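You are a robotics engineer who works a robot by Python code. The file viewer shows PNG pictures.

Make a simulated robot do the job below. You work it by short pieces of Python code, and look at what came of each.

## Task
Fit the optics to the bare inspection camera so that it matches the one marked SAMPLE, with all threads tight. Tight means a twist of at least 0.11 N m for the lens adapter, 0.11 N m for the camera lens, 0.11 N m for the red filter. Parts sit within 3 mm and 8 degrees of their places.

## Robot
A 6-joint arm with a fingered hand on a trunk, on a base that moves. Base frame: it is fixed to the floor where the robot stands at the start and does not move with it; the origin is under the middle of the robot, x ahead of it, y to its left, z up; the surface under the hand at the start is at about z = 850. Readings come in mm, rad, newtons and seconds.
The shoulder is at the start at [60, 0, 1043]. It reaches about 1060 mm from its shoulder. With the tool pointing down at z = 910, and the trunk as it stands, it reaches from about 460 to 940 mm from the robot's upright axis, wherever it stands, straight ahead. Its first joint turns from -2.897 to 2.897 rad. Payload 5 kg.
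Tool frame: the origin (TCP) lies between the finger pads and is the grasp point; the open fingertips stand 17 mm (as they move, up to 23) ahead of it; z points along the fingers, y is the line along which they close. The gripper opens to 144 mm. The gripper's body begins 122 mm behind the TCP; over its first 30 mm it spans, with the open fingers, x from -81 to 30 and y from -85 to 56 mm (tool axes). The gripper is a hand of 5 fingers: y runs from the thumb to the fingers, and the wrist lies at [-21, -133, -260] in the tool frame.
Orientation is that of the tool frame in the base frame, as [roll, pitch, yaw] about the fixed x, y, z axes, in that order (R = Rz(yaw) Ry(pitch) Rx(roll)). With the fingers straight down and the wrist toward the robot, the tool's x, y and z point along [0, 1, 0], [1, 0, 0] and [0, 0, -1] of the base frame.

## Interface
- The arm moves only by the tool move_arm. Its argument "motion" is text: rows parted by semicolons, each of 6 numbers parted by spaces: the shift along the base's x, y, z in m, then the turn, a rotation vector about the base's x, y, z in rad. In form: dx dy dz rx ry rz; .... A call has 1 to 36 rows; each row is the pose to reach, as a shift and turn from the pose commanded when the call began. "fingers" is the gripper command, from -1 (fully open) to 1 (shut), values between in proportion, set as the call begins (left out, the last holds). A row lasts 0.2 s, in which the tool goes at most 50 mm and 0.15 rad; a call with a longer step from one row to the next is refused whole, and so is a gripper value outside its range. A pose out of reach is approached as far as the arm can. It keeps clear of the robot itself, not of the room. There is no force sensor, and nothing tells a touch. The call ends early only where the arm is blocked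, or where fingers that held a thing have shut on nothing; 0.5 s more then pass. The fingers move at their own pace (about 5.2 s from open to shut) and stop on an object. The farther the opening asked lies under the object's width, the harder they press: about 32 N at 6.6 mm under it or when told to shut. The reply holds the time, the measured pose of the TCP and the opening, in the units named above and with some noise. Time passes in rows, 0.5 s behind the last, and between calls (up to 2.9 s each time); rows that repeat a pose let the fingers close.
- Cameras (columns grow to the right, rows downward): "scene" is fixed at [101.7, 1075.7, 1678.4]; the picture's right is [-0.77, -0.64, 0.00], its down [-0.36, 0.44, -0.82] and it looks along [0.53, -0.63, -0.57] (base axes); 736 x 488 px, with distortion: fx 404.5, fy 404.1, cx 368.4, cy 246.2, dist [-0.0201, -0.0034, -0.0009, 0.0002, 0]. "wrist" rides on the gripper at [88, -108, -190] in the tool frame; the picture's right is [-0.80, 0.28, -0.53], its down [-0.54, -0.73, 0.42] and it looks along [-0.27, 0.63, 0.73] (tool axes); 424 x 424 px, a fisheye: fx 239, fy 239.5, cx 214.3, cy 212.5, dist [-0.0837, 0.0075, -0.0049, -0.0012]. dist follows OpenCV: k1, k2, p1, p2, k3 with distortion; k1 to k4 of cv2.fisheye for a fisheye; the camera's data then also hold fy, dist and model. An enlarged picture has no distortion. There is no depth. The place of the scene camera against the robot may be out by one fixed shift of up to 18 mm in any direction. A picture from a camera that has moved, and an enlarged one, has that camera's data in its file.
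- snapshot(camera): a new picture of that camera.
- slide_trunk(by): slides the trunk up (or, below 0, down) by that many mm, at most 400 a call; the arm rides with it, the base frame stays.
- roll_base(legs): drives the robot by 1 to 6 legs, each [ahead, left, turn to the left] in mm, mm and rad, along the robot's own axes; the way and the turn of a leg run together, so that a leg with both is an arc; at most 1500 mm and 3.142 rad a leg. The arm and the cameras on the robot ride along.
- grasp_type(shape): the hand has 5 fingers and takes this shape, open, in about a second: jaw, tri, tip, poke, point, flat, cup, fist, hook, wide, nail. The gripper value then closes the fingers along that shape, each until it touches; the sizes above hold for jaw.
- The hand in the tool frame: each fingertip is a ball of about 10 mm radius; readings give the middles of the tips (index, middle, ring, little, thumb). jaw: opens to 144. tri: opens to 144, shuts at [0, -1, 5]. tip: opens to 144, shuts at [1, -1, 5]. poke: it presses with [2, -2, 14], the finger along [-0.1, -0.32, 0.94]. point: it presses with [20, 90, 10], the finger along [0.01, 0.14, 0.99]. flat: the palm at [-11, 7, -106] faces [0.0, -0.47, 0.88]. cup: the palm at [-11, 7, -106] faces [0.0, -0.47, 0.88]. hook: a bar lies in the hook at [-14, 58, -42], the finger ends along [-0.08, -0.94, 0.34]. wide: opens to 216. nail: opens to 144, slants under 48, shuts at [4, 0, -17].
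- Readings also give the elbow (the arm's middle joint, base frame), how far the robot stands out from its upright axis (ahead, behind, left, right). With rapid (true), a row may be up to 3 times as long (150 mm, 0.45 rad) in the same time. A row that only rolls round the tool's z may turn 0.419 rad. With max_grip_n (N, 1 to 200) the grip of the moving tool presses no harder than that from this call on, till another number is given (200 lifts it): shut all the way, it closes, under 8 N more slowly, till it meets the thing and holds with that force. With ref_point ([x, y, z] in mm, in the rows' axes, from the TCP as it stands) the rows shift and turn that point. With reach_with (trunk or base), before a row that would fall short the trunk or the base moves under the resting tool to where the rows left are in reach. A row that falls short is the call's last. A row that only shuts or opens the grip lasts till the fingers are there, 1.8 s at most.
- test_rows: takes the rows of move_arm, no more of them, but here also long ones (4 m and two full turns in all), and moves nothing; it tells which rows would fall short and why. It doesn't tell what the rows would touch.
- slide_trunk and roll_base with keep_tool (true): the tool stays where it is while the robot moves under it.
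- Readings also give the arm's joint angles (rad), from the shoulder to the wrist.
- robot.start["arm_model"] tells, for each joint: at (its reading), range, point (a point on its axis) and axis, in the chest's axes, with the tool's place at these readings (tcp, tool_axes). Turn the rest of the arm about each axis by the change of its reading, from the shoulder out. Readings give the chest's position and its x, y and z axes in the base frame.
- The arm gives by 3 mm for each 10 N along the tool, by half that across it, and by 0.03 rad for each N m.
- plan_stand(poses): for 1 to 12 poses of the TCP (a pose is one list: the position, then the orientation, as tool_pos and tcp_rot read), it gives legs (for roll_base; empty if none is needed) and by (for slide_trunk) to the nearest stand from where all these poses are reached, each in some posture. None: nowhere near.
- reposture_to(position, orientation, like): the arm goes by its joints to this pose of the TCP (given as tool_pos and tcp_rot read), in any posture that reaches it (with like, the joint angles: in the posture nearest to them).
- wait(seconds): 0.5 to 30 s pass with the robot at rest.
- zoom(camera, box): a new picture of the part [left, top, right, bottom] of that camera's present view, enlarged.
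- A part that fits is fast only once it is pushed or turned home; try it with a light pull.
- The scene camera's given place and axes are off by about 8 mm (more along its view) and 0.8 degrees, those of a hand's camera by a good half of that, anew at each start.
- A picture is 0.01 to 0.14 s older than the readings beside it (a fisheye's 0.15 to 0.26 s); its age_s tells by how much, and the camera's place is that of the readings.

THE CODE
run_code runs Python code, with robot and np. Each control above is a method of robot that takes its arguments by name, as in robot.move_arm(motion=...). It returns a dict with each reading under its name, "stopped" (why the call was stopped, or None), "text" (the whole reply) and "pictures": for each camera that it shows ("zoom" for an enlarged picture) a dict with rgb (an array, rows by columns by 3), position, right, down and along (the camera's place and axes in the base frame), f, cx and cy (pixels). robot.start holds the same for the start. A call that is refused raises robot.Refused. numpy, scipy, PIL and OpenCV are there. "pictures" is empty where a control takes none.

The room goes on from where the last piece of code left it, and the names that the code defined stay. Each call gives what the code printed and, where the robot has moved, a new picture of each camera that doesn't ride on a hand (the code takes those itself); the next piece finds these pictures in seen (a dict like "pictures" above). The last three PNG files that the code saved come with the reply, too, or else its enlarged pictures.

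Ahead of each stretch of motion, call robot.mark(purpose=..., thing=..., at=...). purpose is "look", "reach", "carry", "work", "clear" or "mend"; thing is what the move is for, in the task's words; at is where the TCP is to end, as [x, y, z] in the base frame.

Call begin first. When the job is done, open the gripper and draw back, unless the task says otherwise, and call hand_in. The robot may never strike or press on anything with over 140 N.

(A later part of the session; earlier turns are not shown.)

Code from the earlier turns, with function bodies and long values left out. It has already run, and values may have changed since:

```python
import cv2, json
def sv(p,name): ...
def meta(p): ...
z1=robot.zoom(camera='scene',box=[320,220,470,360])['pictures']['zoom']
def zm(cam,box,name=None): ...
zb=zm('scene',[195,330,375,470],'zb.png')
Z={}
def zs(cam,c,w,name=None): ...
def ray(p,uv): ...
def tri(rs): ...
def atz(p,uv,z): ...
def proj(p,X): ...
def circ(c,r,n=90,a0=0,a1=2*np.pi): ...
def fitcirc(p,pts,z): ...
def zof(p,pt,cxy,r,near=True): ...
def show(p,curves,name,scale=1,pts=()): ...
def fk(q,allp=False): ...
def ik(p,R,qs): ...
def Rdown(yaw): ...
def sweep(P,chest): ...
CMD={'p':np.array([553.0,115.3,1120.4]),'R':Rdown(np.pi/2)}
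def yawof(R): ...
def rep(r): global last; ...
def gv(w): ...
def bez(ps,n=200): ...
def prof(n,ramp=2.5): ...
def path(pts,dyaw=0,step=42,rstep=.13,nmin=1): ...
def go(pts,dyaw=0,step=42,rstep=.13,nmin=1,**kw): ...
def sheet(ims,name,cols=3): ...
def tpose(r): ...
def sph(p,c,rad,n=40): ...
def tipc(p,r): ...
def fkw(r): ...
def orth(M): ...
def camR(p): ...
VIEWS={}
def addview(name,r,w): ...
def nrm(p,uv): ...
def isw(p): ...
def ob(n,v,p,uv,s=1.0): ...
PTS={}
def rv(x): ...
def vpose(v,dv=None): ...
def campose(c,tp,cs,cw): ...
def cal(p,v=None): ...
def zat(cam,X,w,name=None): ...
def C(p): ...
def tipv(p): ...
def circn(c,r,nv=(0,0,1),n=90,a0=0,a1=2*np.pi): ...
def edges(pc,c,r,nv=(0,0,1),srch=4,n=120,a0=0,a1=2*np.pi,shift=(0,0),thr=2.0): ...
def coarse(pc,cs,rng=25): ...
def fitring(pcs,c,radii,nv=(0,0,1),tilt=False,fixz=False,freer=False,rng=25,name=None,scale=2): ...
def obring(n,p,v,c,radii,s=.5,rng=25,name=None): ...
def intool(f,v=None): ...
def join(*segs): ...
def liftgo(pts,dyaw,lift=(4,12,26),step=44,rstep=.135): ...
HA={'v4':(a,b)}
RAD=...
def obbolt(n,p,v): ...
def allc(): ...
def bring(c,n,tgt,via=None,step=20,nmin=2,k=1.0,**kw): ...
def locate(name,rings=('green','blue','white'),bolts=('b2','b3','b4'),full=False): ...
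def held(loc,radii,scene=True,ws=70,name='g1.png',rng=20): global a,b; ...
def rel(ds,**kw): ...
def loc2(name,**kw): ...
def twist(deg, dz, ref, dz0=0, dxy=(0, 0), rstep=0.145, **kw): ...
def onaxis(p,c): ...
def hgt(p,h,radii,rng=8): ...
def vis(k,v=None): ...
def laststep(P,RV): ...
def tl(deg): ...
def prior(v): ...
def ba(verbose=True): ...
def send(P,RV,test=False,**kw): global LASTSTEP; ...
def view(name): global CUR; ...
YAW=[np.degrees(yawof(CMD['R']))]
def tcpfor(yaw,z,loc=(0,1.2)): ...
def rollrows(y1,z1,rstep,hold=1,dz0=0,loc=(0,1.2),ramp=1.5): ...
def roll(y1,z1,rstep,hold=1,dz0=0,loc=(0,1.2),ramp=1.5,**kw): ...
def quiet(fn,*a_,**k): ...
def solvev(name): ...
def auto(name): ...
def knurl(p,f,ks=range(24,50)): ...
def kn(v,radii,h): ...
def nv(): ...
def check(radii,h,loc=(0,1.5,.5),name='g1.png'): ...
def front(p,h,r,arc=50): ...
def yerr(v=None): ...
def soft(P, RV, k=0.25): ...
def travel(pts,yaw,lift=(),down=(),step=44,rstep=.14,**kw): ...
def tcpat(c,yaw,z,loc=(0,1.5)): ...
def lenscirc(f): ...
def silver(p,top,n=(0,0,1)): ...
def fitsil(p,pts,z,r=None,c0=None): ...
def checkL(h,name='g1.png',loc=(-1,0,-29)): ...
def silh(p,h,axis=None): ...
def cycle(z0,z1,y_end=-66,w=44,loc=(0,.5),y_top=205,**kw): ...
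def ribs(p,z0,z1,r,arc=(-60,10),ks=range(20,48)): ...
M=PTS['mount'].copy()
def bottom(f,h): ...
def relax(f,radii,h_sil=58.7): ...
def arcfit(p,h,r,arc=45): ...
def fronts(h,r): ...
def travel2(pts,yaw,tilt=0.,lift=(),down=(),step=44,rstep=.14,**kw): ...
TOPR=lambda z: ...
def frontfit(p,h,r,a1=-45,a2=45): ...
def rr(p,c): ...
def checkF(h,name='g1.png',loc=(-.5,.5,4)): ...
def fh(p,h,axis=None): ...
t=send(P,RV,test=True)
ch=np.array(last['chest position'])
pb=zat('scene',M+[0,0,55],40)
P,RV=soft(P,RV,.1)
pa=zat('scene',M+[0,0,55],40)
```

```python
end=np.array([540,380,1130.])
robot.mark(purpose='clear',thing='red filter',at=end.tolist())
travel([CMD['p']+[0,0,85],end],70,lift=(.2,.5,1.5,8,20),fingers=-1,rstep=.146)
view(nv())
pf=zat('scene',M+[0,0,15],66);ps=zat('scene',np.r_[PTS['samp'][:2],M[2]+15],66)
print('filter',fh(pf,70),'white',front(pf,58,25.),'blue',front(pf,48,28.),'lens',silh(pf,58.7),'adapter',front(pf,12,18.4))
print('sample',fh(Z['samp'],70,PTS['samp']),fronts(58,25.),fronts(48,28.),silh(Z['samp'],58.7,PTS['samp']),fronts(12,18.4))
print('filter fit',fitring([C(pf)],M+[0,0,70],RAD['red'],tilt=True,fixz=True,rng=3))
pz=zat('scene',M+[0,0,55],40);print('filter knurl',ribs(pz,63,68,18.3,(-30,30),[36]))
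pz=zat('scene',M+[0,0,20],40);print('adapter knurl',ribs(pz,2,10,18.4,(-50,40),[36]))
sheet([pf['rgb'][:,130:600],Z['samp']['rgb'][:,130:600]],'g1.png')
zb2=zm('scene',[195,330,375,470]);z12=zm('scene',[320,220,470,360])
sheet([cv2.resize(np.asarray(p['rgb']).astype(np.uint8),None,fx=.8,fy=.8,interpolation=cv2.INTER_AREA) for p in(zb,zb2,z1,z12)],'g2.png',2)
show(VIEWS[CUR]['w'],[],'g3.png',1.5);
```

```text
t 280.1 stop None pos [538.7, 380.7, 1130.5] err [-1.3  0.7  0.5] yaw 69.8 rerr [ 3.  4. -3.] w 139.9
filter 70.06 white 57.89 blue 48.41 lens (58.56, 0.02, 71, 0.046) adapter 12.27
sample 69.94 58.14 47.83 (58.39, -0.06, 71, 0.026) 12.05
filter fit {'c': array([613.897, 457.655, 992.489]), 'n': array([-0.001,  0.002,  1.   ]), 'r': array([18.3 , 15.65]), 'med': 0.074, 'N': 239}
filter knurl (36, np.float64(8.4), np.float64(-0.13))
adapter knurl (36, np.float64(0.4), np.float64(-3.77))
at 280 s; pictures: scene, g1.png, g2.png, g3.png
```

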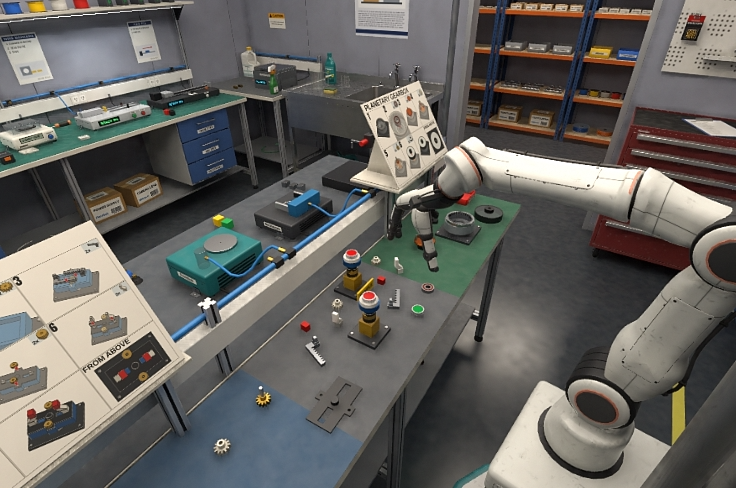

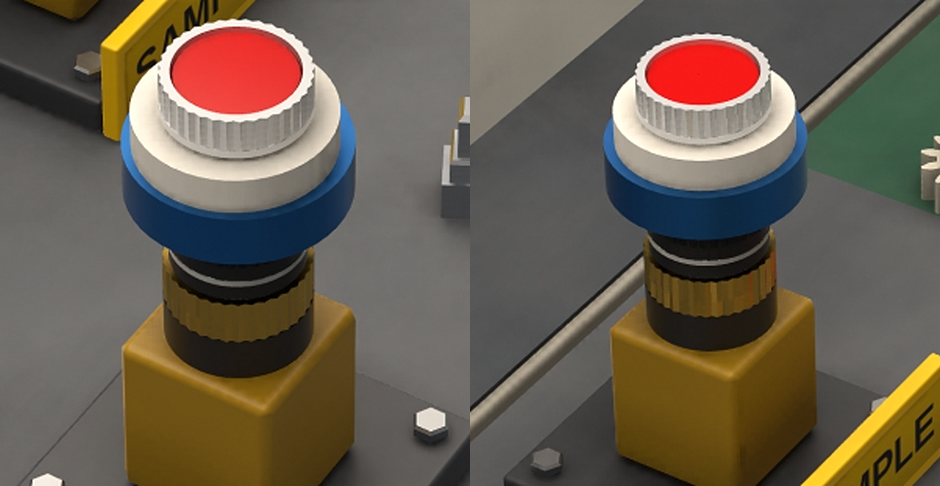

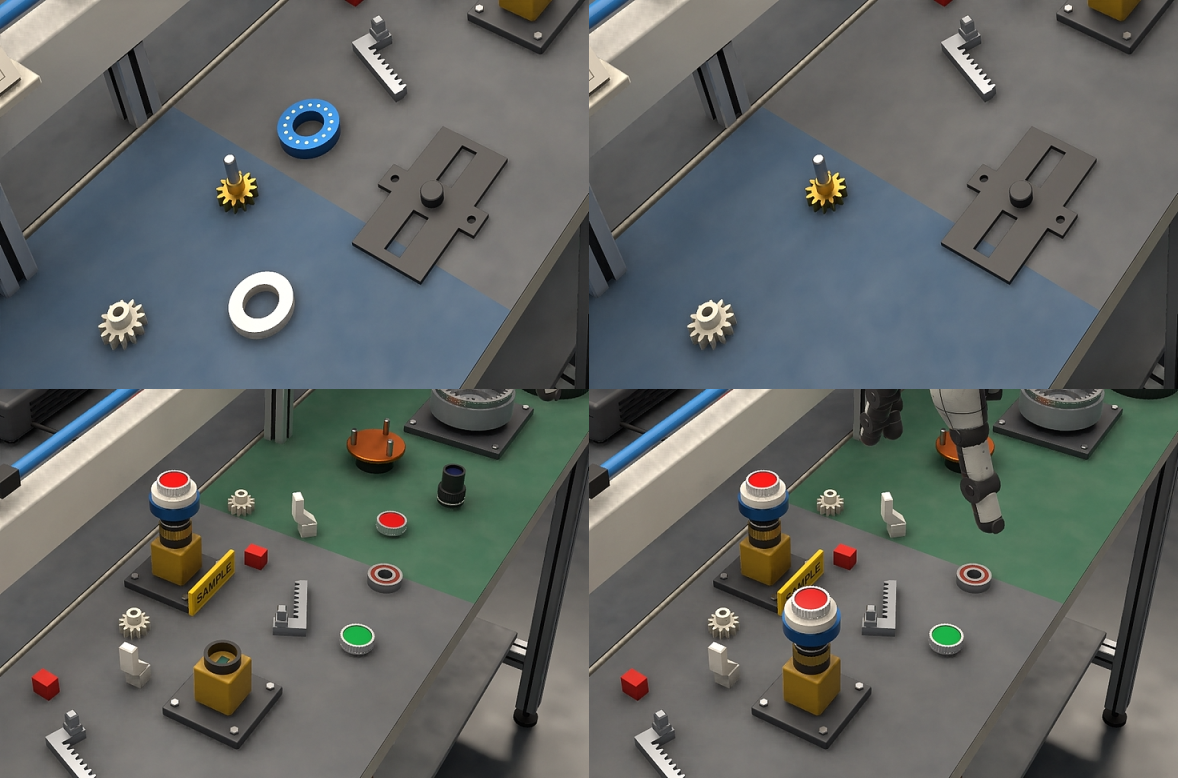

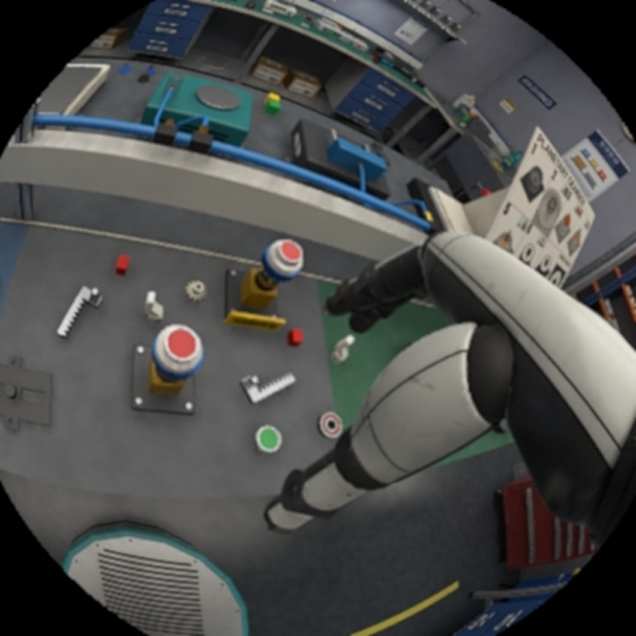

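```python
def scal(p,h=0.1,r=18.35):
    pc=C(p);a0=np.arctan2(*(pc['position']-M)[1::-1])
    e=edges(pc,M+[0,0,h],r,srch=5,n=400,a0=a0-np.radians(45),a1=a0+np.radians(45))
    X=np.array([atz(pc,q,M[2]+h) for q in e])-M;an=np.arctan2(X[:,1],X[:,0]);rr_=np.hypot(X[:,0],X[:,1]);rr_=np.clip(rr_-np.polyval(np.polyfit(an,rr_,2),an),-.5,.5)
    A=(rr_*np.exp(36j*an)).mean()*2;return round(abs(A),2),round(np.degrees(np.angle(A))/36%10,2),len(e)
print('now',scal(pz),scal(pf),'lens ribs',ribs(pz,19.5,22.5,17.2,(-60,10),[36]))
for v in HA:
    if v in('v18','v20','v38','v39'):
        try: print(v,scal(HA[v][1]))
        except Exception as e: print(v,'n/a')
```

```text
now (np.float64(0.22), np.float64(9.92), 400) (np.float64(0.25), np.float64(9.79), 400) lens ribs (36, np.float64(0.1), np.float64(1.04))
v18 (np.float64(0.25), np.float64(9.72), 291)
v20 (np.float64(0.1), np.float64(9.97), 278)
v38 n/a
v39 n/a
at 280 s; pictures: none, as the robot has not moved
```

Request:
hand_in()

```text
Handed in.
```

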